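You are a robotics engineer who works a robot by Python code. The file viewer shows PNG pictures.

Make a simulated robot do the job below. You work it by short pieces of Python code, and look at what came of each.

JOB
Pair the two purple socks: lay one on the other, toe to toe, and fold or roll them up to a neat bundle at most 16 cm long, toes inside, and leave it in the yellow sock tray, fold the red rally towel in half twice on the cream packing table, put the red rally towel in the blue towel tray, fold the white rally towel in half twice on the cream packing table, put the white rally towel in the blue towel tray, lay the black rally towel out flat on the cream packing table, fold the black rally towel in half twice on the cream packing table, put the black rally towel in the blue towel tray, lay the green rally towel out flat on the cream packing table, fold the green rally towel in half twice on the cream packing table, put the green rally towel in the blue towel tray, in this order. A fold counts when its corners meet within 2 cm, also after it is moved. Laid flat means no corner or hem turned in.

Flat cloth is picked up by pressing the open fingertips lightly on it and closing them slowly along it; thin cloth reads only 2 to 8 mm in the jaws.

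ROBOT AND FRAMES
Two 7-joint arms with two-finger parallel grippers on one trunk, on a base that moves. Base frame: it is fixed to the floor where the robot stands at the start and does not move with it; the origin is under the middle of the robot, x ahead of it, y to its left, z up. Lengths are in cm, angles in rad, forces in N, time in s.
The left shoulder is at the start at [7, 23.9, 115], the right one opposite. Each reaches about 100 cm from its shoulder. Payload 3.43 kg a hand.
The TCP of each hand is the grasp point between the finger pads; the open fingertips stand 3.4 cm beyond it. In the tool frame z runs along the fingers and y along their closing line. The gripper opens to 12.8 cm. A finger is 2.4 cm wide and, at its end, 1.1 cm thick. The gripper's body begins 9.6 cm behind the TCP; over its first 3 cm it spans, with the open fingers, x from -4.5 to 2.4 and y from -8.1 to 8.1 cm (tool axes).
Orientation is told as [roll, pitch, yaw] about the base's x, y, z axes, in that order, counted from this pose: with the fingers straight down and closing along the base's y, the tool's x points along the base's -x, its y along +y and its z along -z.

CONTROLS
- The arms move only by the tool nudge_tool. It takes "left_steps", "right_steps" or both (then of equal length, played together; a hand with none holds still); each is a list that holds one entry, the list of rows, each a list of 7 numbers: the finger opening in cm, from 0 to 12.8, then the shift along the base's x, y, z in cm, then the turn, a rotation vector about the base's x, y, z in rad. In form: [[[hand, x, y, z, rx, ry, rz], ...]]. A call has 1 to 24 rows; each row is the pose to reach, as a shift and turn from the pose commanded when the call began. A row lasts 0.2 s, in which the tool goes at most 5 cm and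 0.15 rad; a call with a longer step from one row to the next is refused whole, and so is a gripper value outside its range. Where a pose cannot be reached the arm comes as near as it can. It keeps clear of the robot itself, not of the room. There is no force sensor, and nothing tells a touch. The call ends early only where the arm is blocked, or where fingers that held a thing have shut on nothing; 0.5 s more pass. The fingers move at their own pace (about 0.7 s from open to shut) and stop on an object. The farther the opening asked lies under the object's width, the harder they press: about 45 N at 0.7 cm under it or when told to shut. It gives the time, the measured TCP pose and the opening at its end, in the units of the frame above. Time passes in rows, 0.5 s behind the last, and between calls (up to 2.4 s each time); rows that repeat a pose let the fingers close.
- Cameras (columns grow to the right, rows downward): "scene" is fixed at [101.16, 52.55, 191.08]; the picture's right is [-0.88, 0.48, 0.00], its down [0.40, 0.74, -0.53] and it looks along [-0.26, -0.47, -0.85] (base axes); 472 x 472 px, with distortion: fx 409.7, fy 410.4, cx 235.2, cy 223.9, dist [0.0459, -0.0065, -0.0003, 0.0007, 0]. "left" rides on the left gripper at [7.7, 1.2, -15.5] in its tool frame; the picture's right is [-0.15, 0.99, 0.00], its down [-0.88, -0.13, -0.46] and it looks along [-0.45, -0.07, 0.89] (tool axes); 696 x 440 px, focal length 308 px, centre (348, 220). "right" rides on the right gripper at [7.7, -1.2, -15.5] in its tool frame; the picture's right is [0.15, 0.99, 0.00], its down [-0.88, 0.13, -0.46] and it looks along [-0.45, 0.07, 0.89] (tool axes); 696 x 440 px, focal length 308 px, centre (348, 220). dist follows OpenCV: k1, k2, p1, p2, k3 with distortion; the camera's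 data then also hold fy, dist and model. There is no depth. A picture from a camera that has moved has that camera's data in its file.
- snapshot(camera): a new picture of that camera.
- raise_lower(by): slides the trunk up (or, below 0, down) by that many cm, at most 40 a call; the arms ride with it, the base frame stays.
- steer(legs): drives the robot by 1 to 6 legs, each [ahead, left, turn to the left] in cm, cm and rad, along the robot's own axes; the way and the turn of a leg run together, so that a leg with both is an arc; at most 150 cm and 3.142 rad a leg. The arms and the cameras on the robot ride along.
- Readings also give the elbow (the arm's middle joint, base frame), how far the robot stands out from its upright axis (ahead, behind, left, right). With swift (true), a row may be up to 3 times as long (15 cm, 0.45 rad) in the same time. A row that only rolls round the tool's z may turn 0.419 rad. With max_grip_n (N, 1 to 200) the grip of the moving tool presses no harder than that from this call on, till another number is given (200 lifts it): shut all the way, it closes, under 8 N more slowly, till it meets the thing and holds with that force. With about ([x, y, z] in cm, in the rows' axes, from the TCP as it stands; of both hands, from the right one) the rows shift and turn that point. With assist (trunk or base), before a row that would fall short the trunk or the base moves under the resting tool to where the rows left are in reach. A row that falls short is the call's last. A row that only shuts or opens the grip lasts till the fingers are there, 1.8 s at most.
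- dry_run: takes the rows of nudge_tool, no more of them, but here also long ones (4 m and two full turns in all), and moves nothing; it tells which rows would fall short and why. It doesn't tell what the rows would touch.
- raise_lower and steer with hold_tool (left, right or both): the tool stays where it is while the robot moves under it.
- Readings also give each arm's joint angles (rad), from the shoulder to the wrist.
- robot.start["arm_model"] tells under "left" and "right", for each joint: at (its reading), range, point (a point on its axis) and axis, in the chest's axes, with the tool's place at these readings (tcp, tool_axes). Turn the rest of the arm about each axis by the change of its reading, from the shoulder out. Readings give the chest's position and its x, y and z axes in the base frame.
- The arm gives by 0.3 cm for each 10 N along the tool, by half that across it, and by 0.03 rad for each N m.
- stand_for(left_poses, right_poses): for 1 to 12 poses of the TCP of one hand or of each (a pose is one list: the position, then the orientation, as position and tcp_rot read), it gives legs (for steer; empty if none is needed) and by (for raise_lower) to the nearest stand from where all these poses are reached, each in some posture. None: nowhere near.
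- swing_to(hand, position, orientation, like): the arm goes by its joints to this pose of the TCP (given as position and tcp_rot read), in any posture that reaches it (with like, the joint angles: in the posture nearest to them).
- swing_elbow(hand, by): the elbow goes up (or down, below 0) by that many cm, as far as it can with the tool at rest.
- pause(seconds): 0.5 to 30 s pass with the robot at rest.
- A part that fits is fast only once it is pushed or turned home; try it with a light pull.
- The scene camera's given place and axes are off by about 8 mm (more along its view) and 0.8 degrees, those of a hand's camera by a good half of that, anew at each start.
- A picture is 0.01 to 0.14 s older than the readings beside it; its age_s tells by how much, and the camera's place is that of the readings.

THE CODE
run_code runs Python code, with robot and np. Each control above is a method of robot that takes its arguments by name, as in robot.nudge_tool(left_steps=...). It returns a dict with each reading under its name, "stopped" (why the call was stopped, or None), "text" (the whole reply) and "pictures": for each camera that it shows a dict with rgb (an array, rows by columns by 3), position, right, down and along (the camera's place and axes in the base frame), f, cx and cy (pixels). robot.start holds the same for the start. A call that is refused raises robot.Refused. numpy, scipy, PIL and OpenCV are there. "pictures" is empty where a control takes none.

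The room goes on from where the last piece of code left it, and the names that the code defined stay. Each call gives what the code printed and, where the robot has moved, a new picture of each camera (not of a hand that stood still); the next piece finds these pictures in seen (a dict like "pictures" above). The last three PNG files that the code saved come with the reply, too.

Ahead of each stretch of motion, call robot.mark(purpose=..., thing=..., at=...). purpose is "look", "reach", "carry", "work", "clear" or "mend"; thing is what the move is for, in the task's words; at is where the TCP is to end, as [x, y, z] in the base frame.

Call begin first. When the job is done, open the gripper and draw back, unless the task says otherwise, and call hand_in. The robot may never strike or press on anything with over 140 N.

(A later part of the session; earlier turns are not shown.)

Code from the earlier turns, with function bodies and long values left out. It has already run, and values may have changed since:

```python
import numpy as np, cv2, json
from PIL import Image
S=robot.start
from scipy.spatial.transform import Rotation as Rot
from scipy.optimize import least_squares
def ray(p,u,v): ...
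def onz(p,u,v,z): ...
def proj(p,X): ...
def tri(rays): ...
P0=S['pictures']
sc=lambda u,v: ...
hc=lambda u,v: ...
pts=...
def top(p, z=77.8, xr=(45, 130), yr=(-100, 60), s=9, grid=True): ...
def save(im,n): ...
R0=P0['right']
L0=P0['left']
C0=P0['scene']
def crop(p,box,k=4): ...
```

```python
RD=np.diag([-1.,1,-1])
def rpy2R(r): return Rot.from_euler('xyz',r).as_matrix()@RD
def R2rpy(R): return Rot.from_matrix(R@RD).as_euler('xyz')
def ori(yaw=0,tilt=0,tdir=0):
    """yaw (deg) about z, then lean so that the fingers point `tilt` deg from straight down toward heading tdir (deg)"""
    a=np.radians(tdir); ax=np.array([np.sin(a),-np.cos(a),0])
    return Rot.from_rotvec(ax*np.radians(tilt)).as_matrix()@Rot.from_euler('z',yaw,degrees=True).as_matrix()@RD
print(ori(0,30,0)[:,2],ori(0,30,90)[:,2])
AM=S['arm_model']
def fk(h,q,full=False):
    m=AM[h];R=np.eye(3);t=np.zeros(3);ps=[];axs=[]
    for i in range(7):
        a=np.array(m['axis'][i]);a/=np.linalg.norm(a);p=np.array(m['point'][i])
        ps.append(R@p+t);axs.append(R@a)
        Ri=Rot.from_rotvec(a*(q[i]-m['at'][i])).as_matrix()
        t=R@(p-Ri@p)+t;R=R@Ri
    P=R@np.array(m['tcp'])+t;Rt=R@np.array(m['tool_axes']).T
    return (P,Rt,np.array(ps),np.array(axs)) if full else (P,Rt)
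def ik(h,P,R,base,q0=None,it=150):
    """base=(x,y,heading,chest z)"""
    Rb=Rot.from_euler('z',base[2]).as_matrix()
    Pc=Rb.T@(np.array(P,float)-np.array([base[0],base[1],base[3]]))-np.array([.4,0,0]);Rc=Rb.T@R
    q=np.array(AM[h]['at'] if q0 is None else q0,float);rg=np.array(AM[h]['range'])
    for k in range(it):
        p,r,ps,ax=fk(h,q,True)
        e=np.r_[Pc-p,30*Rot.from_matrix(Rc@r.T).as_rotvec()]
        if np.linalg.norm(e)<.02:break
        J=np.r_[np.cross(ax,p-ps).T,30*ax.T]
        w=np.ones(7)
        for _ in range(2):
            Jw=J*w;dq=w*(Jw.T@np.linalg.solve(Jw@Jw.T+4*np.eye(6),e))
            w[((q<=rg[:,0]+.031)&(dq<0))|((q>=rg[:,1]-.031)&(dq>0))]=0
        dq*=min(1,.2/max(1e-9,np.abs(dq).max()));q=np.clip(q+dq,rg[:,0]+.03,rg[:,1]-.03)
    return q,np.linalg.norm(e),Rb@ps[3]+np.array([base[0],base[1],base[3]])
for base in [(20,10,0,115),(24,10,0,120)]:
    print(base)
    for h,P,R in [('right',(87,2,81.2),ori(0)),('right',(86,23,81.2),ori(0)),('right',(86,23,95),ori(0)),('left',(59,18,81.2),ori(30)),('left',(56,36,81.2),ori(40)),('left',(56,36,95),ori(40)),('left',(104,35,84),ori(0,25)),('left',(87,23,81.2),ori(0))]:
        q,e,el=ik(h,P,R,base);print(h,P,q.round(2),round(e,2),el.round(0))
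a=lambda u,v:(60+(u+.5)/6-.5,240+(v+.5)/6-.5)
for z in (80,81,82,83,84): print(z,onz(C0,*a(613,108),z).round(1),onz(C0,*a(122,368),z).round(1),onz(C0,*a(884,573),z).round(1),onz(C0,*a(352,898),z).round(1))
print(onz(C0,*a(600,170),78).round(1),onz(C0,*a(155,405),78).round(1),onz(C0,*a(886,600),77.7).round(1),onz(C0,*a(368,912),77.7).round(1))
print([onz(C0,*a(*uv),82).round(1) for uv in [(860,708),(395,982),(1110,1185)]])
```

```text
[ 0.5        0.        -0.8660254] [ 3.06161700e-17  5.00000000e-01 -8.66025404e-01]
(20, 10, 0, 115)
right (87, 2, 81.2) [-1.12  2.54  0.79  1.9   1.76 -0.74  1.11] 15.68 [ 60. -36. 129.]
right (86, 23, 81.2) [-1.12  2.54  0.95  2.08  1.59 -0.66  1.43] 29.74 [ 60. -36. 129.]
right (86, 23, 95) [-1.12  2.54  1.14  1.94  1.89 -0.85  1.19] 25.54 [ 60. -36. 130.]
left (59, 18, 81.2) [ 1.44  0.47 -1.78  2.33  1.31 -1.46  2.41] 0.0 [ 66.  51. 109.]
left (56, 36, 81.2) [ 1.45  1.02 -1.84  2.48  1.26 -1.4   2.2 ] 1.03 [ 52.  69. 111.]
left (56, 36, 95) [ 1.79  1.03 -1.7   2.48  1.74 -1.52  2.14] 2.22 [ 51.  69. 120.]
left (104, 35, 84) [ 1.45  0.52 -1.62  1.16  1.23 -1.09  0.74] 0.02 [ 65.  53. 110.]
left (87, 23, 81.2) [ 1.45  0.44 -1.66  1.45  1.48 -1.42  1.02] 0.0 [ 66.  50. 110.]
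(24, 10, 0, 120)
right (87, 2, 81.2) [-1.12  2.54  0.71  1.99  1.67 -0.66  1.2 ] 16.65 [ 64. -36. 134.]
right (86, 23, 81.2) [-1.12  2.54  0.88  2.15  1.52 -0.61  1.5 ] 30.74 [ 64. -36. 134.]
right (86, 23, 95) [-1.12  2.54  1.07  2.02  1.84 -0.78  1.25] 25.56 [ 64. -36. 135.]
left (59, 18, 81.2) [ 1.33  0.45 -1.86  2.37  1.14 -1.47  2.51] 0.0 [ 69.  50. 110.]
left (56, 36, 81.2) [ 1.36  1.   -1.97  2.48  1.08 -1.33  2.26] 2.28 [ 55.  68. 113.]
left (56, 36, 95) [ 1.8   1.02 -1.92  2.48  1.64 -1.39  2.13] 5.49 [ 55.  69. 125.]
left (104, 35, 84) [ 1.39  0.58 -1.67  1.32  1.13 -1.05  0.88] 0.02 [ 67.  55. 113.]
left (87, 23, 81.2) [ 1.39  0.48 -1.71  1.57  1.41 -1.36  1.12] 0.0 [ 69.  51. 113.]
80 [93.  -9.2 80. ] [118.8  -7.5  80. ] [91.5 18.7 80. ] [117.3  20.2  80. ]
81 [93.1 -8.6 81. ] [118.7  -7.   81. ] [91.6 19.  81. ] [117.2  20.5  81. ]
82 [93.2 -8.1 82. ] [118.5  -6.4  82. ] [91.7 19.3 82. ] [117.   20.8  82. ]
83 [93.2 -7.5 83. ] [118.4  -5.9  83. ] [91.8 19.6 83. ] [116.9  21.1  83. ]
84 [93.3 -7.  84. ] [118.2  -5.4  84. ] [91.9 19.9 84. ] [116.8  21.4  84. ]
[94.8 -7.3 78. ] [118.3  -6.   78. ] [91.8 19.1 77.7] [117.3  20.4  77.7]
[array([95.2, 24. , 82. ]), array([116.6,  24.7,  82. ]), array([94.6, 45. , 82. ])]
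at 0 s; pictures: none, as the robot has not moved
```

```python
rng=np.random.default_rng(0)
def iks(h,P,R,base,n=25):
    rg=np.array(AM[h]['range']);out=[]
    for i in range(n):
        q,e,el=ik(h,P,R,base,rng.uniform(rg[:,0],rg[:,1]))
        if e<.1: out.append((q,el))
    return out
for q,el in sorted(iks('right',(87,2,90),ori(0),(20,10,0,115),50),key=lambda t:t[1][2]): print(q.round(2),el.round(0))
print(robot.stand_for(left_poses=[[59,18,81.2,0,0,.5],[56,36,81.2,0,0,.6],[104,35,84,0,-.4,0]],right_poses=[[87,2,81.2,0,0,0],[86,23,81.2,0,0,0]]))
r=robot.dry_run(right_steps=[[[6,25,25,-10,0,0,0]]]);print(r['text'])
```

```text
[ 1.2   0.27 -0.98  1.44  1.12 -1.97  0.98] [ 66. -22. 102.]
[ 1.21  0.27 -0.99  1.44 -2.01  1.97 -2.16] [ 67. -23. 102.]
[ 1.31  0.32 -1.18  1.44  1.28 -1.83  1.03] [ 67. -25. 106.]
[ 1.44  0.36 -1.41  1.44 -1.7   1.67 -2.07] [ 68. -26. 111.]
[ 1.49  0.36 -1.48  1.44 -1.65  1.62 -2.07] [ 68. -26. 112.]
[ 1.52  0.37 -1.53  1.44  1.52 -1.59  1.08] [ 68. -26. 113.]
[ 1.6   0.36 -1.67  1.44  1.62 -1.49  1.08] [ 68. -26. 116.]
[ 1.84  0.29 -2.08  1.44  1.91 -1.19  1.02] [ 67. -23. 125.]
[ 1.85  0.29 -2.1   1.44  1.92 -1.18  1.01] [ 67. -23. 125.]
[ 1.94  0.22 -2.27  1.44  2.08 -1.06  0.95] [ 67. -21. 129.]
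[ 1.95  0.22 -2.29  1.44 -1.05  1.05 -2.2 ] [ 67. -21. 129.]
[ 1.97  0.2  -2.33  1.44 -1.01  1.02 -2.22] [ 67. -20. 130.]
[ 2.02  0.15 -2.44  1.44  2.25 -0.95  0.86] [ 66. -18. 132.]
{'stopped': None, 'text': 'legs: [[37.5, 7.5, 0.0]]\nby: 20.0', 'legs': [[37.5, 7.5, 0.0]], 'by': 20.0, 'pictures': {}}
right hand would fall short: row 1 (row 1: joint 1, 2 at its end (1 is at the shoulder); short by 4.5 cm and 0.0 rad; another posture of the arm reaches the last pose; with assist the robot looks for a place from which the rows are in reach)
at 0 s; pictures: scene
```

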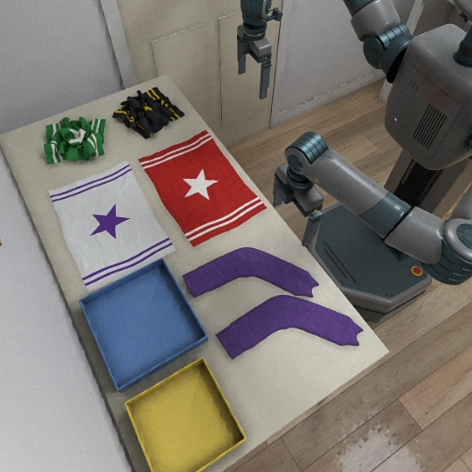

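```python
from scipy.interpolate import PchipInterpolator
from scipy.spatial.transform import Slerp
TIP=3.4
ST={'last':S}; CMD={}; VIEWS=[]
def sync(r,hands=('left','right'),grip=True):
    for h in hands:
        g=CMD[h][2] if (h in CMD and not grip) else min(12.8,r[h+'_grip_width'])
        CMD[h]=[np.array(r[h+'_position'],float),rpy2R(r[h+'_tcp_rot']),g]
sync(S)
def keep(r):
    ST['last']=r
    for c,p in r.get('pictures',{}).items():
        q=dict(p);q['cam']=c;q['t']=r.get('t');VIEWS.append(q);ST[c]=q
keep(S)
def snap(*cams):
    for c in cams or ('scene','left','right'):
        r=robot.snapshot(camera=c);q=dict(r['pictures'][c]);q['cam']=c;q['t']=ST['last'].get('t');VIEWS.append(q);ST[c]=q
def tipof(h,r=None):
    r=r or ST['last'];return np.array(r[h+'_position'])+TIP*rpy2R(r[h+'_tcp_rot'])[:,2]
def ctip(h): return CMD[h][0]+TIP*CMD[h][1][:,2]
def rep(r=None):
    r=r or ST['last']
    print('t',r['t'],'stopped',r['stopped'],'base',r['robot x, y, heading'],'chest z',r['chest position'][2])
    for h in ('left','right'):
        er=Rot.from_matrix(rpy2R(r[h+'_tcp_rot'])@CMD[h][1].T).as_rotvec()
        print(' ',h,'tip',tipof(h,r).round(2),'err',(np.array(r[h+'_position'])-CMD[h][0]).round(2),er.round(3),'grip',r[h+'_grip_width'],'q',np.round(r[h+'_joint angles'],2),'elb',r[h+'_elbow'])
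def path(h,keys,start=None):
    """keys: (n rows, fingertip point or None, R or None, opening or None); smooth through the keys"""
    p,R,g=start or (ctip(h),CMD[h][1],CMD[h][2])
    T=[0];Ps=[np.array(p,float)];Rs=[R];G=[g]
    for n,p,R,g in keys:
        T.append(T[-1]+n);Ps.append(Ps[-1] if p is None else np.array(p,float));Rs.append(Rs[-1] if R is None else R);G.append(G[-1] if g is None else g)
    t=np.arange(1,T[-1]+1)
    P=PchipInterpolator(T,np.array(Ps))(t);RR=Slerp(T,Rot.from_matrix(np.array(Rs)))(t).as_matrix();GG=np.interp(t,T,G)
    return [(P[i],RR[i],float(GG[i])) for i in range(len(t))]
def rows(h,tr):
    p0,R0,_=CMD[h]
    return [[float(np.clip(g,0,12.8))]+[float(v) for v in (p-TIP*R[:,2]-p0)]+[float(v) for v in Rot.from_matrix(R@R0.T).as_rotvec()] for p,R,g in tr]
def steps(h,tr):
    p,R,_=CMD[h];a=b=0
    for q,Q,g in tr:
        q=q-TIP*Q[:,2];a=max(a,np.linalg.norm(q-p));b=max(b,Rot.from_matrix(Q@R.T).magnitude());p,R=q,Q
    return round(a,2),round(b,3)
def _args(L,Rr):
    tr={h:list(t) for h,t in (('left',L),('right',Rr)) if t}
    n=max(len(t) for t in tr.values())
    for t in tr.values(): t+= [t[-1]]*(n-len(t))
    return tr,n
def dry(L=None,Rr=None):
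    tr,n=_args(L,Rr);k=int(np.ceil(n/24))
    idx=list(range(n-1,-1,-k))[::-1]
    r=robot.dry_run(**{h+'_steps':[rows(h,[t[i] for i in idx])] for h,t in tr.items()})
    print('dry',n,{h:steps(h,t) for h,t in tr.items()},r['text']);return r
def go(L=None,Rr=None,quiet=False,**kw):
    tr,n=_args(L,Rr)
    for h,t in tr.items():
        a,b=steps(h,t);assert kw.get('swift') or (a<=5 and b<=.15),(h,a,b)
    k=int(np.ceil(n/24));m=int(np.ceil(n/k))
    for i in range(0,n,m):
        r=robot.nudge_tool(**{h+'_steps':[rows(h,t[i:i+m])] for h,t in tr.items()},**kw)
        for h,t in tr.items():
            p,R,g=t[i:i+m][-1];CMD[h]=[p-TIP*R[:,2],R,g]
        keep(r)
        off=max(np.linalg.norm(np.array(r[h+'_position'])-CMD[h][0]) for h in tr)
        if r['stopped'] or off>1.5:
            print('!!',r['text']);rep(r);raise RuntimeError('stopped/off: %s %.1f'%(r['stopped'],off))
    if not quiet: rep(r)
    return r
def mark(purpose,thing,at): robot.mark(purpose=purpose,thing=thing,at=[round(float(v),1) for v in at])
def tcp(p,R): return np.array(p,float)-TIP*R[:,2]
def drive(legs,**kw):
    r=robot.steer(legs=legs,**kw);keep(r);sync(r,grip=False);rep(r);return r
mark('reach','purple socks',(59.5,17,92))
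drive([[17,13,0]])
snap()
print(ST['last']['text'])
```

```text
t 2.4 stopped None base [17.03, 13.21, -0.004] chest z 115.02
  left tip [76.69 21.01 99.8 ] err [0. 0. 0.] [0. 0. 0.] grip 12.81 q [ 1.76  0.44 -1.52  1.7   1.76 -1.68  1.27] elb [63.4, 52.1, 122.8]
  right tip [ 58.98 -30.22 100.82] err [0. 0. 0.] [0. 0. 0.] grip 12.81 q [-0.16  2.14  0.16  2.19  2.03 -1.24  0.64] elb [30.9, -46.9, 137.7]
t: 2.4
left_position: [76.7, 21.01, 103.2]
left_tcp_rot: [0.0, 0.002, 0.002]
left_grip_width: 12.81
left_joint angles: [1.761, 0.44, -1.522, 1.695, 1.759, -1.676, 1.271]
left_elbow: [63.4, 52.1, 122.8]
right_position: [58.99, -30.23, 104.22]
right_tcp_rot: [0.002, 0.002, -0.002]
right_grip_width: 12.81
right_joint angles: [-0.161, 2.138, 0.162, 2.19, 2.03, -1.237, 0.635]
right_elbow: [30.9, -46.9, 137.7]
trunk travel left (down, up): [-63.1, 30.9]
robot x, y, heading: [17.03, 13.21, -0.004]
stands out: [65.0, 30.0, 46.0, 69.0]
chest position: [17.34, 12.78, 115.02]
chest axes: [[1.0, -0.0003, -0.0031], [0.0003, 1.0, 0.0014], [0.0031, -0.0014, 1.0]]
at 2 s; pictures: scene, right, left
```

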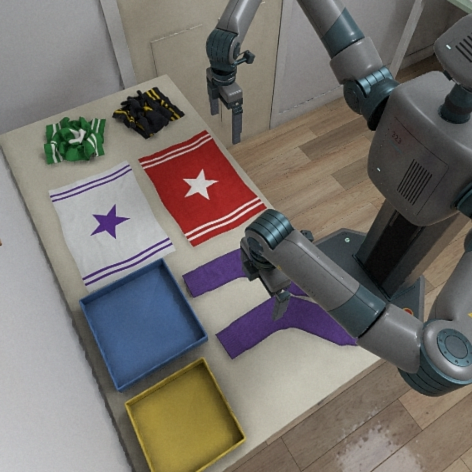

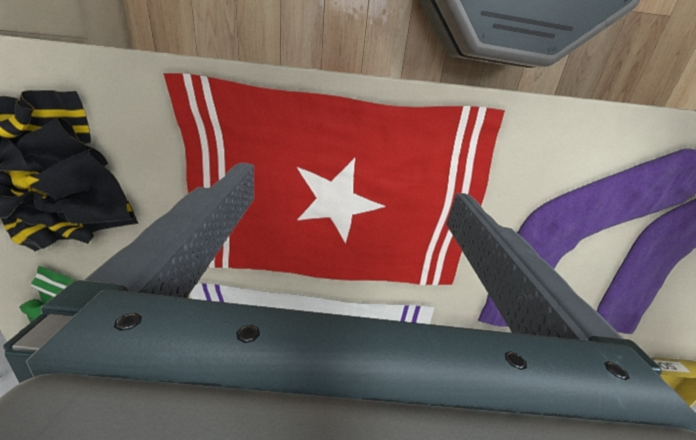

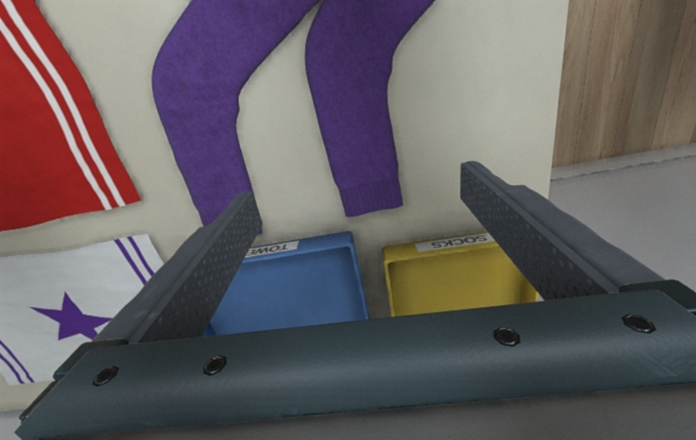

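```python
def basenow():
    r=ST['last'];b=r['robot x, y, heading'];return (r['chest position'][0]-.4,r['chest position'][1],b[2],r['chest position'][2])
B=basenow()
Rc=ori(0,12,0); Pc=tcp((85.5,2.2,90),Rc)
q1,e,el=ik('right',Pc,Rc,B,[1.6,.36,-1.67,1.44,1.62,-1.49,1.08]);print(q1.round(2),e,el)
q0=np.array(ST['last']['right_joint angles'])
for s in np.linspace(0,1,7):
    p,R,ps,_=fk('right',q0+s*(q1-q0),True);o=np.array([B[0],B[1],B[3]]);print((p+o).round(0),R[:,2].round(2),(ps[3]+o).round(0))
L=path('left',[(9,(60.6,15.8,87),ori(-55),5.0)])
dry(L)
mark('reach','right purple sock, toe end',tcp((60.6,15.8,78),ori(-55)))
go(L)
```

```text
[ 1.67  0.46 -1.69  1.63  1.46 -1.41  1.18] 0.007251709380160829 [ 63.06195629 -27.26876259 118.73051361]
[ 58. -30. 105.] [ 0. -0. -1.] [ 30. -47. 138.]
[ 59. -36. 100.] [ 0.1   0.17 -0.98] [ 25. -52. 127.]
[ 62. -35.  93.] [ 0.14  0.34 -0.93] [ 27. -54. 115.]
[ 68. -27.  88.] [ 0.1   0.45 -0.89] [ 35. -52. 107.]
[ 74. -16.  86.] [ 0.04  0.44 -0.9 ] [ 46. -46. 104.]
[80. -5. 88.] [ 0.05  0.28 -0.96] [ 57. -38. 109.]
[84.  2. 93.] [ 0.21  0.   -0.98] [ 63. -27. 119.]
dry 9 {'left': (np.float64(2.36), 0.107)} every row is in reach
t 5.5 stopped None base [17.03, 13.2, -0.004] chest z 115.04
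  left tip [60.52 15.93 87.02] err [-0.08  0.14  0.02] [-0.002 -0.001 -0.002] grip 5.01 q [ 1.57  0.38 -1.6   2.19  1.55 -1.55  0.85] elb [65.0, 49.6, 115.0]
  right tip [ 59.03 -30.19 100.82] err [0.05 0.03 0.  ] [0.    0.001 0.   ] grip 12.81 q [-0.16  2.14  0.16  2.19  2.03 -1.24  0.64] elb [31.0, -46.8, 137.7]
at 5 s; pictures: scene, left
```

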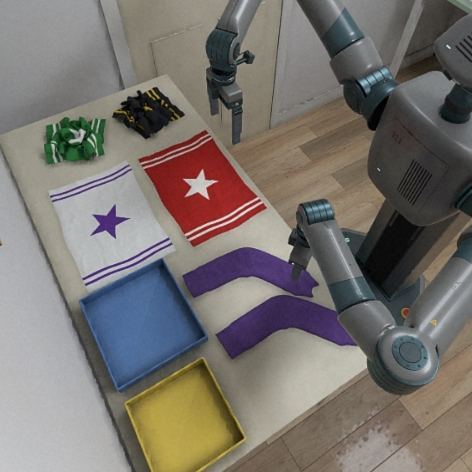

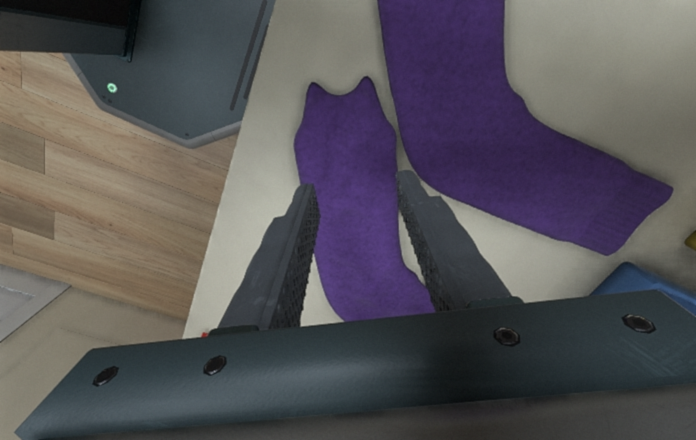

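```python
Pc=tcp((84.5,1.5,94),Rc)
q1,e,el=ik('right',Pc,Rc,B,q1)
mark('reach','right purple sock, cuff end',tcp((85.5,2.2,78),Rc))
r=robot.swing_to(hand='right',position=[float(v) for v in Pc],orientation=[float(v) for v in R2rpy(Rc)],like=[float(v) for v in q1])
keep(r);CMD['right']=[Pc,Rc,12.8];rep()
snap('right')
```

```text
t 12.0 stopped None base [17.03, 13.2, -0.004] chest z 115.01
  left tip [60.55 15.98 87.06] err [-0.05  0.19  0.06] [-0.002 -0.001 -0.002] grip 5.01 q [ 1.57  0.38 -1.6   2.19  1.55 -1.55  0.86] elb [65.0, 49.5, 115.0]
  right tip [84.49  1.48 94.  ] err [-0.   -0.01  0.  ] [-0.003  0.001  0.002] grip 12.81 q [ 1.7   0.49 -1.61  1.69  1.49 -1.5   1.2 ] elb [62.9, -28.5, 120.1]
at 12 s; pictures: scene, right
```

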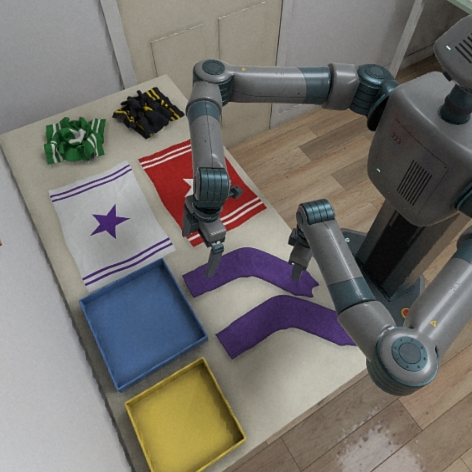

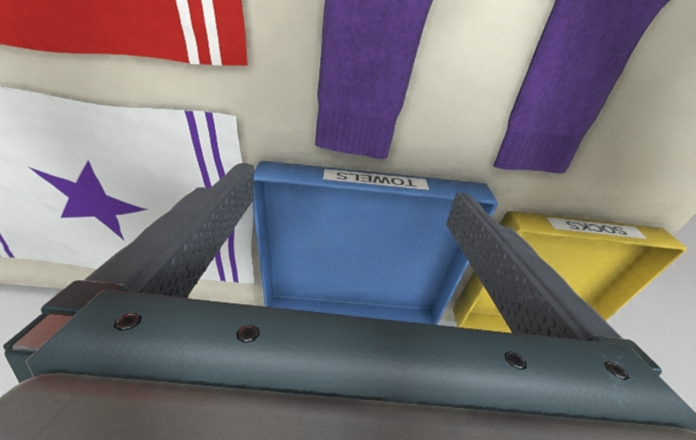

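```python
CAL={c:np.zeros(6) for c in ('scene','left','right')}
def cal(p,c=None,v=None):
    c=c or p['cam'];v=CAL[c] if v is None else v
    A=np.array([p['right'],p['down'],p['along']]).T
    U,_,Vt=np.linalg.svd(A);A=U@Vt
    q=dict(p);q['position']=np.array(p['position'])+A@v[:3]
    A=A@Rot.from_rotvec(v[3:]).as_matrix();q['right'],q['down'],q['along']=A.T
    return q
def patch(p,X,half,s=10):
    g=np.arange(-half*s,half*s+1)/s
    W=np.stack(np.broadcast_arrays(X[0]+g[:,None],X[1]+g[None,:],X[2]),-1)
    uv=proj(p,W).astype(np.float32);h,w=p['rgb'].shape[:2]
    if uv.min()<0 or uv[...,0].max()>w-1 or uv[...,1].max()>h-1: return None
    if ((W-p['position'])@p['along']).min()<1: return None
    return cv2.GaussianBlur(cv2.remap(p['rgb'],uv[...,0],uv[...,1],cv2.INTER_CUBIC).astype(np.float32),(0,0),1.5)
VS=[]
for v in VIEWS:
    if not any(w['cam']==v['cam'] and (v['cam']=='scene' or np.linalg.norm(w['position']-v['position'])<.5) for w in VS): VS.append(v)
print([(v['cam'],v['t']) for v in VS])
FE=[(54.2,-10.8),(82.7,-9.5),(56.4,-53.2),(84.5,-52),(63.3,-28.7),(65.5,-36.4),(69.7,-23.1),(74,-35.7),(76.8,-28.6),(88,-10.9),(88.3,-53),(55,20.5),(58.8,22.8),(52.2,37.6),(55.8,40.4),(90,-1.9),(90,6.4),(89.2,19.2),(88.5,27.3),(103,-24),(96.5,-29),(109.5,-28.7),(106.7,-36.5),(98.6,-36.8),(54.5,-15),(83,-13.5),(56.3,-49.5),(84.5,-48),(88.2,-15),(116.3,-14),(88.3,-49.5),(70,8),(70,26.5)]
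zc=78.0
def matches(FE,VS,zc):
    obs=[]
    for i,(x,y) in enumerate(FE):
        X=np.array([x,y,zc]);ref=patch(cal(VS[0]),X,1.8)
        if ref is None: continue
        o=[(0,proj(cal(VS[0]),X))]
        for j,v in enumerate(VS[1:],1):
            pc=cal(v);big=patch(pc,X,3.3)
            if big is None: continue
            m=cv2.matchTemplate(big,ref,cv2.TM_CCOEFF_NORMED);r_,c_=np.unravel_index(m.argmax(),m.shape)
            if m.max()<.93 or min(r_,c_)==0 or max(r_,c_)==m.shape[0]-1: continue
            f=lambda a,b,c:.5*(a-c)/(a-2*b+c)
            dr=r_+f(*m[r_-1:r_+2,c_])-15;dc=c_+f(*m[r_,c_-1:c_+2])-15
            o.append((j,proj(pc,X+[dr/10,dc/10,0])))
        if len(o)>1: obs.append((X,o))
    return obs
def bundle(obs,VS,zc):
    def res(x):
        cs=dict(zip(('scene','left','right'),x[:18].reshape(3,6)));z=x[18];Xs=x[19:].reshape(-1,3)
        pcs=[cal(v,v=cs[v['cam']]) for v in VS];r=[]
        for (X0,o),X in zip(obs,Xs):
            for j,uv in o: r+=list((proj(pcs[j],X)-uv)/(.4 if j==0 else 1.))
            r.append((X[2]-z)/.2)
        r+=list(cs['scene']/[.6,.6,1,.01,.01,.01])
        for c in ('left','right'): r+=list(cs[c]/[.3,.3,.4,.006,.006,.006])
        return np.array(r)
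    x0=np.r_[CAL['scene'],CAL['left'],CAL['right'],zc,np.array([X for X,o in obs]).ravel()]
    return least_squares(res,x0,loss='soft_l1',x_scale='jac')
for it in range(2):
    obs=matches(FE,VS,zc);s=bundle(obs,VS,zc)
    for c,v in zip(('scene','left','right'),s.x[:18].reshape(3,6)): CAL[c]=v
    zc=s.x[18];print(len(obs),sum(len(o) for X,o in obs),'rms',np.sqrt(np.mean(s.fun**2)).round(2),'z',zc.round(2),{c:v.round(3) for c,v in CAL.items()})
print(np.sqrt(np.diag(np.linalg.inv(s.jac.T@s.jac)))[:19].round(3))
for (X,o),Y in zip(obs,s.x[19:].reshape(-1,3)): print(Y.round(2),[j for j,_ in o])
```

```text
[('scene', 0.0), ('right', 0.0), ('left', 0.0), ('left', 2.4), ('right', 2.4), ('right', 12.0)]
30 90 rms 0.34 z 78.77 {'scene': array([-0.096, -0.409, -0.118,  0.003,  0.009,  0.001]), 'left': array([-0.013,  0.015,  0.197,  0.007, -0.002, -0.001]), 'right': array([ 0.095,  0.006, -0.02 , -0.001,  0.004,  0.003])}
27 82 rms 0.3 z 78.75 {'scene': array([ 0.087, -0.428, -0.094,  0.003,  0.007,  0.002]), 'left': array([-0.053, -0.003,  0.186,  0.005, -0.001, -0.001]), 'right': array([ 0.114,  0.019,  0.012, -0.002,  0.002,  0.002])}
[0.467 0.467 0.356 0.003 0.004 0.002 0.236 0.233 0.265 0.004 0.003 0.002
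 0.244 0.239 0.261 0.004 0.003 0.002 0.285]
[ 54.25 -10.76  78.74] [0, 1, 2, 4]
[82.78 -9.48 78.74] [0, 2, 3, 4, 5]
[ 56.46 -53.31  78.74] [0, 1, 4]
[ 63.35 -28.63  78.84] [0, 1, 2, 4]
[ 65.58 -36.44  78.78] [0, 1, 2, 4]
[ 69.74 -23.11  78.79] [0, 1, 2, 4]
[ 74.06 -35.81  78.75] [0, 2, 4]
[ 76.84 -28.65  78.76] [0, 4]
[ 88.05 -10.89  78.83] [0, 2, 4]
[ 88.45 -52.88  78.83] [0, 2]
[54.99 20.42 78.7 ] [0, 2]
[58.8  22.74 78.72] [0, 2]
[55.78 40.35 78.73] [0, 2]
[90.03 -2.07 78.7 ] [0, 5]
[88.53 27.32 78.93] [0, 2, 3, 5]
[ 96.56 -29.06  78.76] [0, 3, 5]
[106.72 -36.64  78.67] [0, 3, 5]
[ 98.66 -36.86  78.76] [0, 3]
[ 54.54 -15.01  78.78] [0, 2, 4]
[ 83.06 -13.46  78.89] [0, 2, 3, 4, 5]
[ 56.29 -49.57  78.72] [0, 1, 4]
[ 84.53 -48.14  78.77] [0, 2]
[ 88.23 -15.06  78.75] [0, 2, 3, 4, 5]
[116.34 -14.11  78.69] [0, 5]
[ 88.33 -49.63  78.72] [0, 2]
[70.05  7.87 78.58] [0, 2, 3, 4]
[69.95 26.46 78.72] [0, 3]
at 12 s; pictures: none, as the robot has not moved
```

```python
snap('left');VS.append(VIEWS[-1])
for it in range(2):
    obs=matches(FE,VS,zc);s=bundle(obs,VS,zc)
    for c,v in zip(('scene','left','right'),s.x[:18].reshape(3,6)): CAL[c]=v
    zc=s.x[18];print(len(obs),sum(len(o) for X,o in obs),'rms',np.sqrt(np.mean(s.fun**2)).round(2),'z',zc.round(2),{c:v.round(3) for c,v in CAL.items()})
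print(np.sqrt(np.diag(np.linalg.inv(s.jac.T@s.jac)))[18].round(3))
for (X,o),Y in zip(obs,s.x[19:].reshape(-1,3)):
    if X[1]>-5: print(Y.round(2),[j for j,_ in o])
box=dict(xr=(48,96),yr=(-8,46),s=16)
save(np.hstack([top(cal(VS[0]),zc,**box),top(cal(VS[2]),zc,**box)]),'a.png')
save(np.hstack([top(cal(ST['left']),zc,**box),top(cal(ST['right']),zc,**box)]),'b.png')
```

```text
27 86 rms 0.34 z 78.67 {'scene': array([-0.047, -0.513,  0.096,  0.003,  0.005,  0.003]), 'left': array([-0.393,  0.18 ,  0.406,  0.003, -0.001, -0.001]), 'right': array([-0.24 ,  0.13 ,  0.181, -0.002,  0.001,  0.003])}
29 91 rms 0.33 z 78.66 {'scene': array([-0.113, -0.447,  0.178,  0.003,  0.005,  0.004]), 'left': array([-0.413,  0.172,  0.414,  0.003, -0.001, -0.001]), 'right': array([-0.238,  0.152,  0.176, -0.002,  0.001,  0.003])}
0.311
[54.99 20.45 78.58] [0, 2, 6]
[58.77 22.72 78.61] [0, 2, 6]
[55.75 40.35 78.61] [0, 2]
[90.   -2.   78.64] [0, 5]
[89.2  19.13 78.57] [0, 3, 5]
[88.55 27.3  78.88] [0, 2, 3, 5]
[70.    7.88 78.48] [0, 2, 3, 4]
[70.05 26.41 78.66] [0, 3, 6]
at 12 s; pictures: a.png, b.png
```

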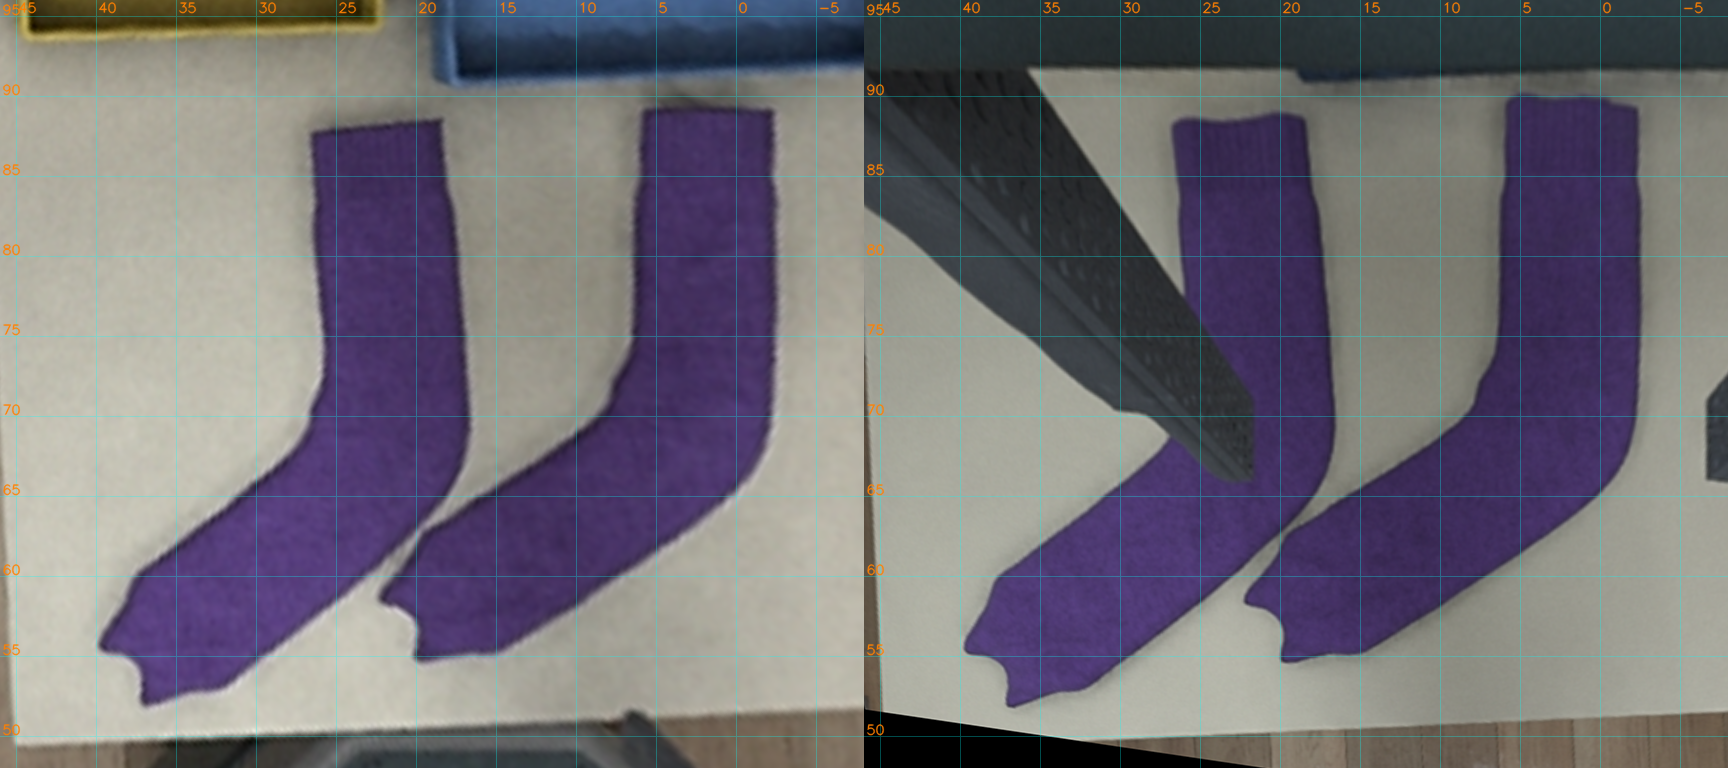

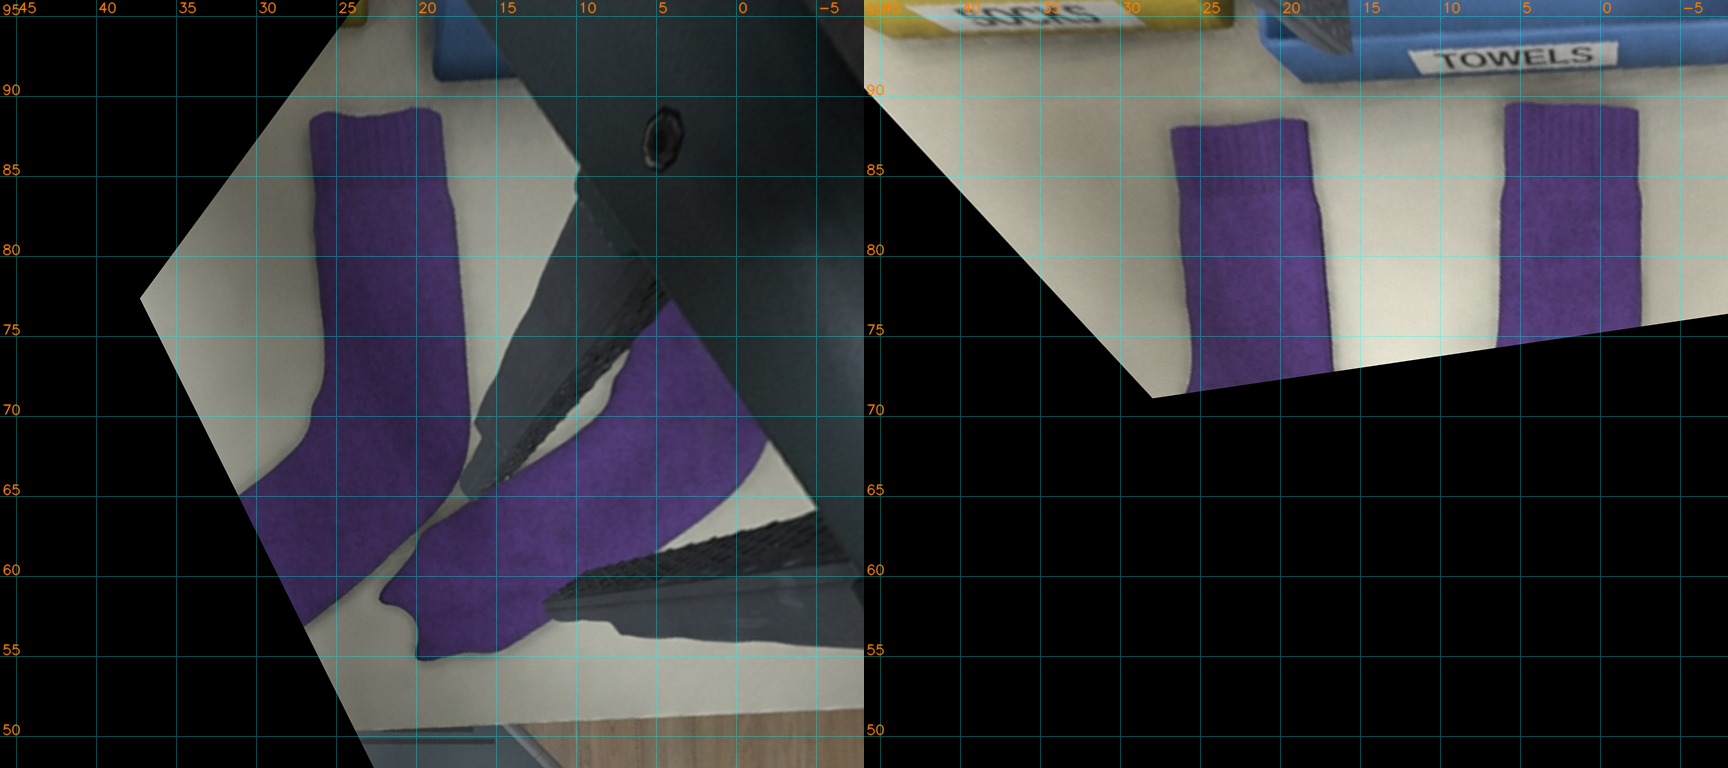

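```python
def AB(p):
    a=np.radians(5.7);M=np.array([[np.cos(a),-np.sin(a)],[np.sin(a),np.cos(a)]])
    return M@(np.array(p[:2])-[89.3,1.8])+[88.2,22.6]
gT=np.array([59.6,16.1]);gC=np.array([85.5,1.8]);print(AB(gT),AB(gC))
dry(path('left',[(4,(*AB(gT),92),ori(-52),None),(4,(*AB(gT),78.5),ori(-52),None)]),path('right',[(4,(*AB(gC),92),ori(6),None),(4,(*AB(gC),78.5),ori(6),None)]))
L=path('left',[(6,(*gT,80.5),ori(-58),5.0),(4,(*gT,78.2),None,None)])
R_=path('right',[(6,(*gC,80.5),ori(0),5.0),(4,(*gC,78.2),None,None)])
mark('reach','right purple sock',tcp((*gT,78.2),ori(-58)))
go(L,R_)
```

```text
[57.22657715 33.87949808] [84.41878883 22.22258495]
dry 8 {'left': (np.float64(7.3), 0.013), 'right': (np.float64(7.6), 0.059)} every row is in reach
t 14.9 stopped None base [17.03, 13.2, -0.004] chest z 114.66
  left tip [59.54 16.28 78.29] err [-0.05  0.18  0.09] [0.001 0.003 0.001] grip 5.01 q [ 1.44  0.37 -1.7   2.19  1.36 -1.49  0.82] elb [64.6, 49.5, 108.8]
  right tip [85.47  1.78 78.26] err [-0.02 -0.01  0.06] [-0.004  0.002  0.002] grip 5.01 q [ 1.48  0.39 -1.68  1.4   1.51 -1.42  1.01] elb [64.6, -24.5, 110.9]
at 15 s; pictures: scene, right, left
```

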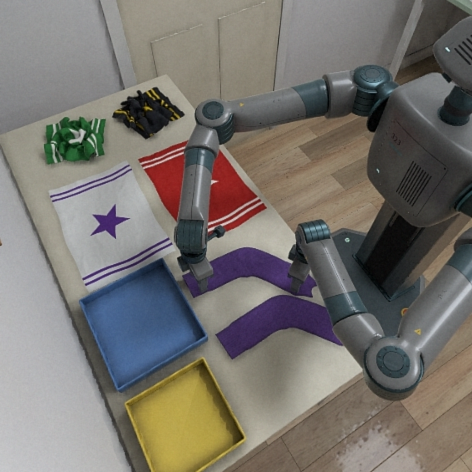

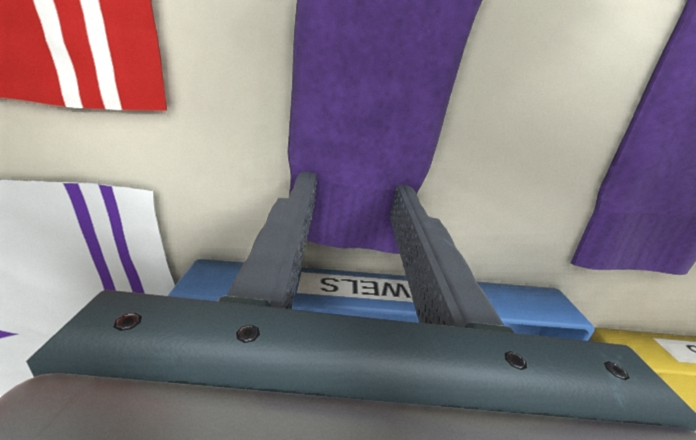

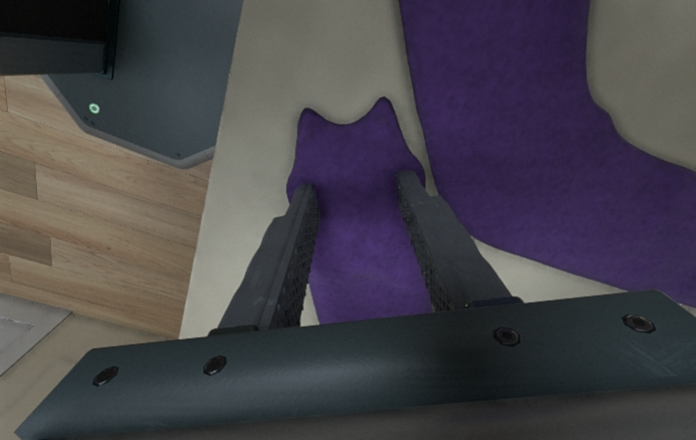

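```python
L=path('left',[(2,(*gT,77.9),None,None),(9,None,None,0.0),(2,None,None,0)])
R_=path('right',[(2,(*gC,77.9),None,None),(9,None,None,0.0),(2,None,None,0)])
go(L,R_,max_grip_n=25)
snap()
save(np.hstack([crop(ST['left'],(230,60,490,320),3),crop(ST['right'],(230,60,490,320),3)]),'a.png')
```

```text
t 28.4 stopped None base [17.03, 13.2, -0.004] chest z 114.66
  left tip [59.49 16.24 78.23] err [-0.12  0.15  0.33] [-0.003 -0.002 -0.004] grip 0.36 q [ 1.44  0.38 -1.71  2.19  1.35 -1.49  0.82] elb [64.6, 49.5, 108.7]
  right tip [85.51  1.86 78.23] err [0.01 0.04 0.33] [0.005 0.    0.005] grip 0.39 q [ 1.48  0.4  -1.67  1.39  1.51 -1.42  1.  ] elb [64.5, -24.6, 110.7]
at 28 s; pictures: scene, right, left, a.png
```

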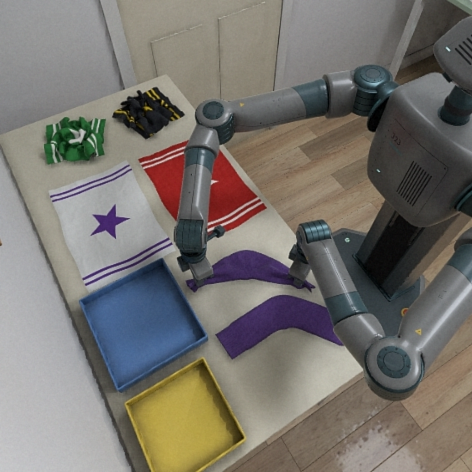

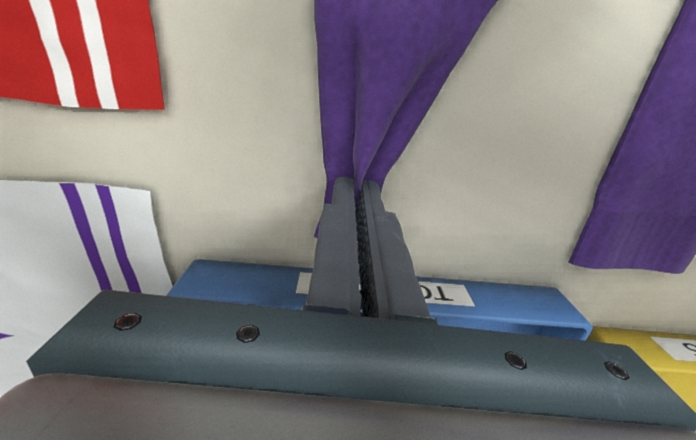

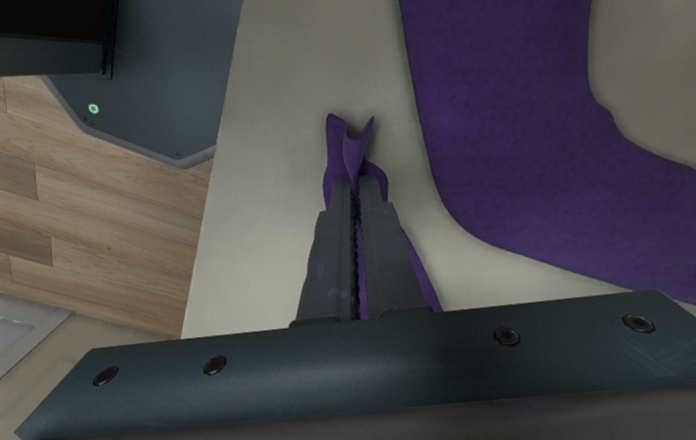

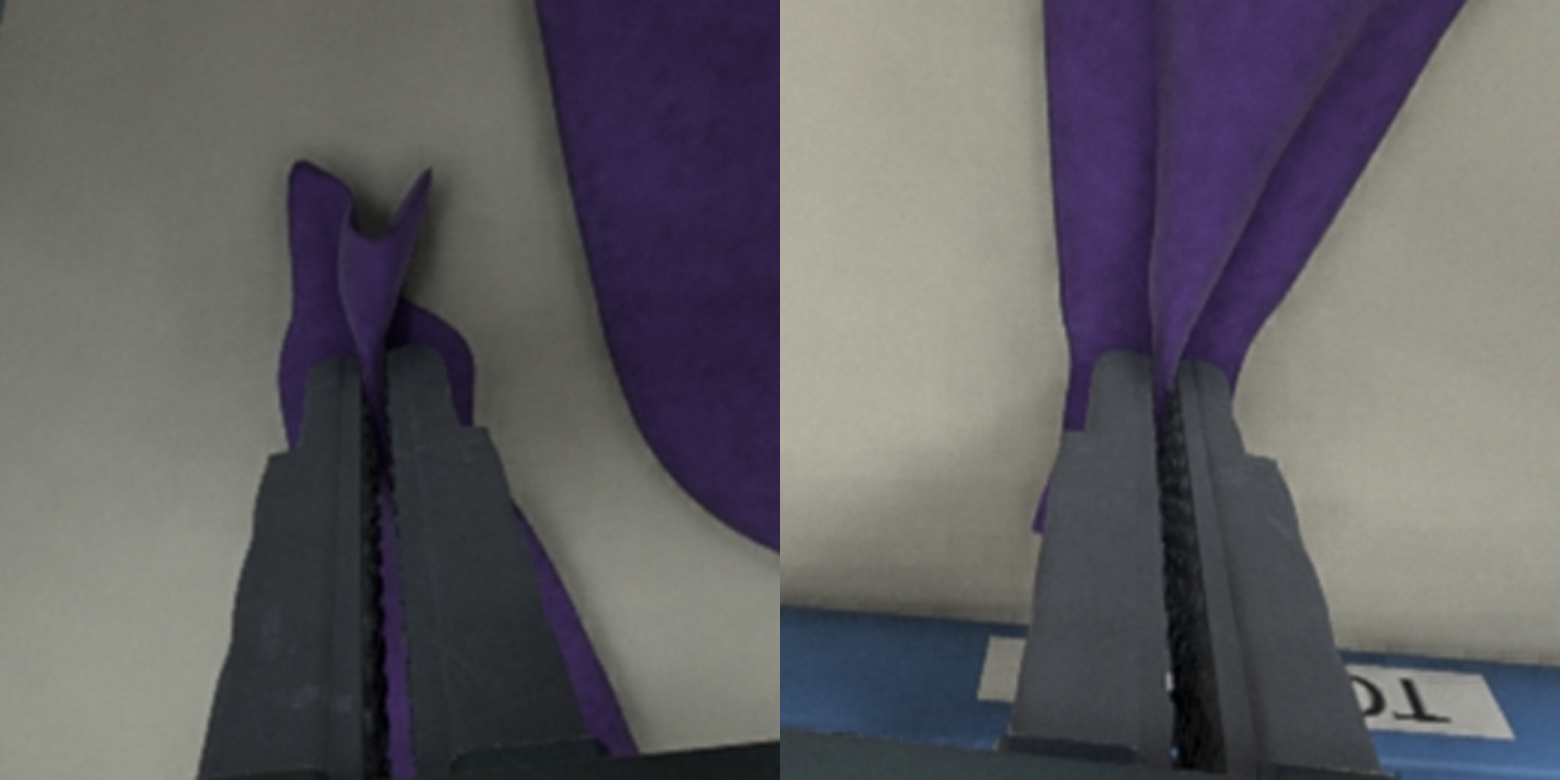

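```python
ZT=78.15
def lerp(a,b,s): return np.array(a,float)*(1-s)+np.array(b,float)*s
tT,tC=AB(gT),AB(gC)
L=path('left',[(5,(*lerp(gT,tT,.05),87),None,None),(5,(*lerp(gT,tT,.35),92),ori(-56),None),(6,(*lerp(gT,tT,.8),91.5),ori(-53),None)])
R_=path('right',[(5,(*lerp(gC,tC,.05),87),None,None),(5,(*lerp(gC,tC,.35),92),ori(2),None),(6,(*lerp(gC,tC,.8),91.5),ori(5),None)])
mark('carry','right purple sock onto the left one',tcp((*tT,78.6),ori(-52)))
go(L,R_)
snap()
def scrop(X,half=75,k=6):
    u,v=proj(cal(ST['scene']),X);u=int(np.clip(u,half,472-half));v=int(np.clip(v,half,472-half))
    return crop(ST['scene'],(u-half,v-half,u+half,v+half),k)
save(scrop((72,18,82),90,6),'a.png')
```

```text
t 32.3 stopped None base [17.03, 13.2, -0.004] chest z 115.05
  left tip [57.68 30.48 91.57] err [-0.    0.16  0.07] [-0.     0.005 -0.002] grip 0.36 q [ 1.65  0.76 -1.53  2.42  1.68 -1.59  0.74] elb [57.1, 64.2, 117.8]
  right tip [84.62 18.2  91.47] err [-0.04  0.05 -0.03] [ 0.003 -0.005 -0.   ] grip 0.39 q [ 1.64  0.08 -1.59  1.22  1.64 -1.58  1.05] elb [66.8, -11.1, 118.2]
at 32 s; pictures: scene, right, left, a.png
```

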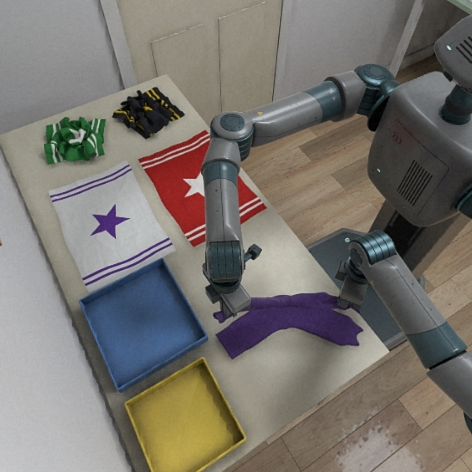

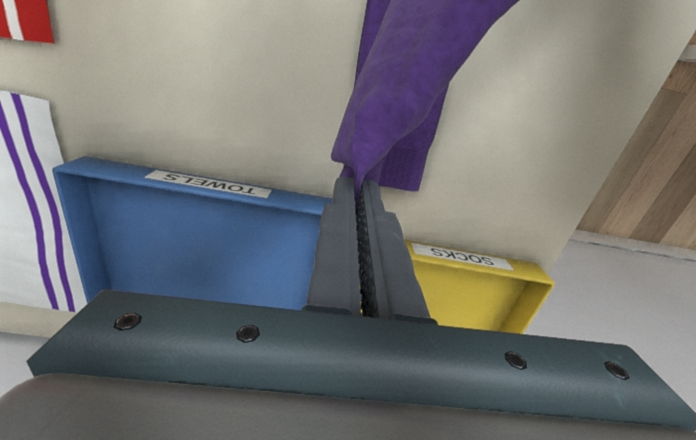

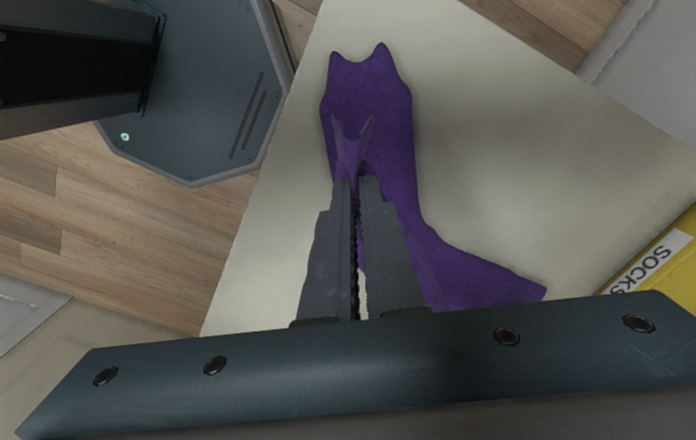

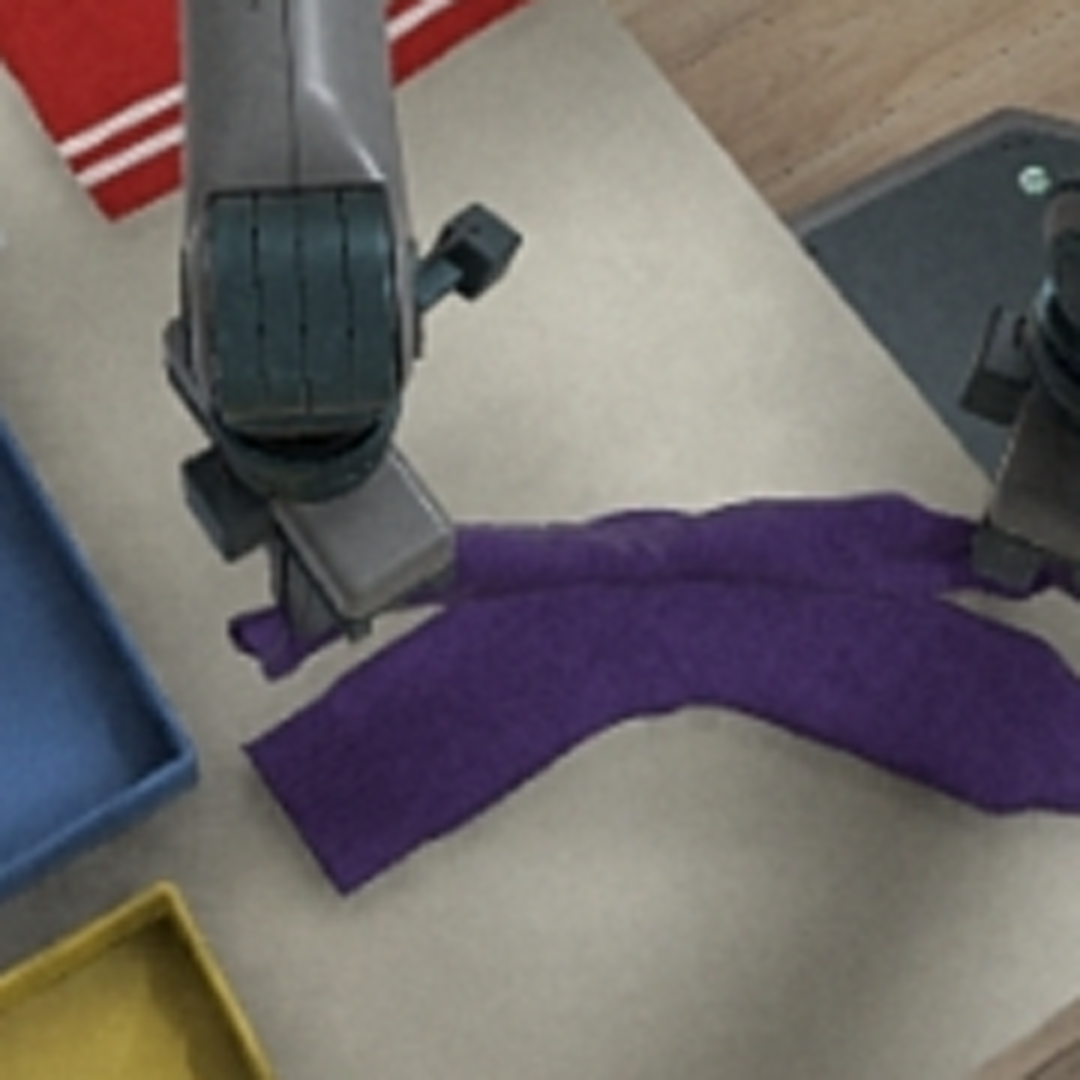

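```python
L=path('left',[(5,(*lerp(gT,tT,.87),85),ori(-52.3),None),(7,(*tT,79.0),None,None)])
R_=path('right',[(5,(*lerp(gC,tC,.87),85),ori(5.7),None),(7,(*tC,79.0),None,None)])
go(L,R_)
snap()
save(scrop((72,22,80),90,6),'a.png')
```

```text
t 36.0 stopped None base [17.03, 13.2, -0.004] chest z 115.04
  left tip [57.15 34.06 79.02] err [-0.08  0.19  0.02] [-0.004 -0.001 -0.005] grip 0.36 q [ 1.41  0.87 -1.7   2.43  1.31 -1.48  0.66] elb [53.7, 67.5, 109.9]
  right tip [84.42 22.27 78.96] err [-0.01  0.04 -0.04] [ 0.002 -0.002 -0.003] grip 0.39 q [ 1.48 -0.03 -1.67  1.09  1.53 -1.43  1.03] elb [66.5, -6.6, 110.8]
at 36 s; pictures: scene, right, left, a.png
```

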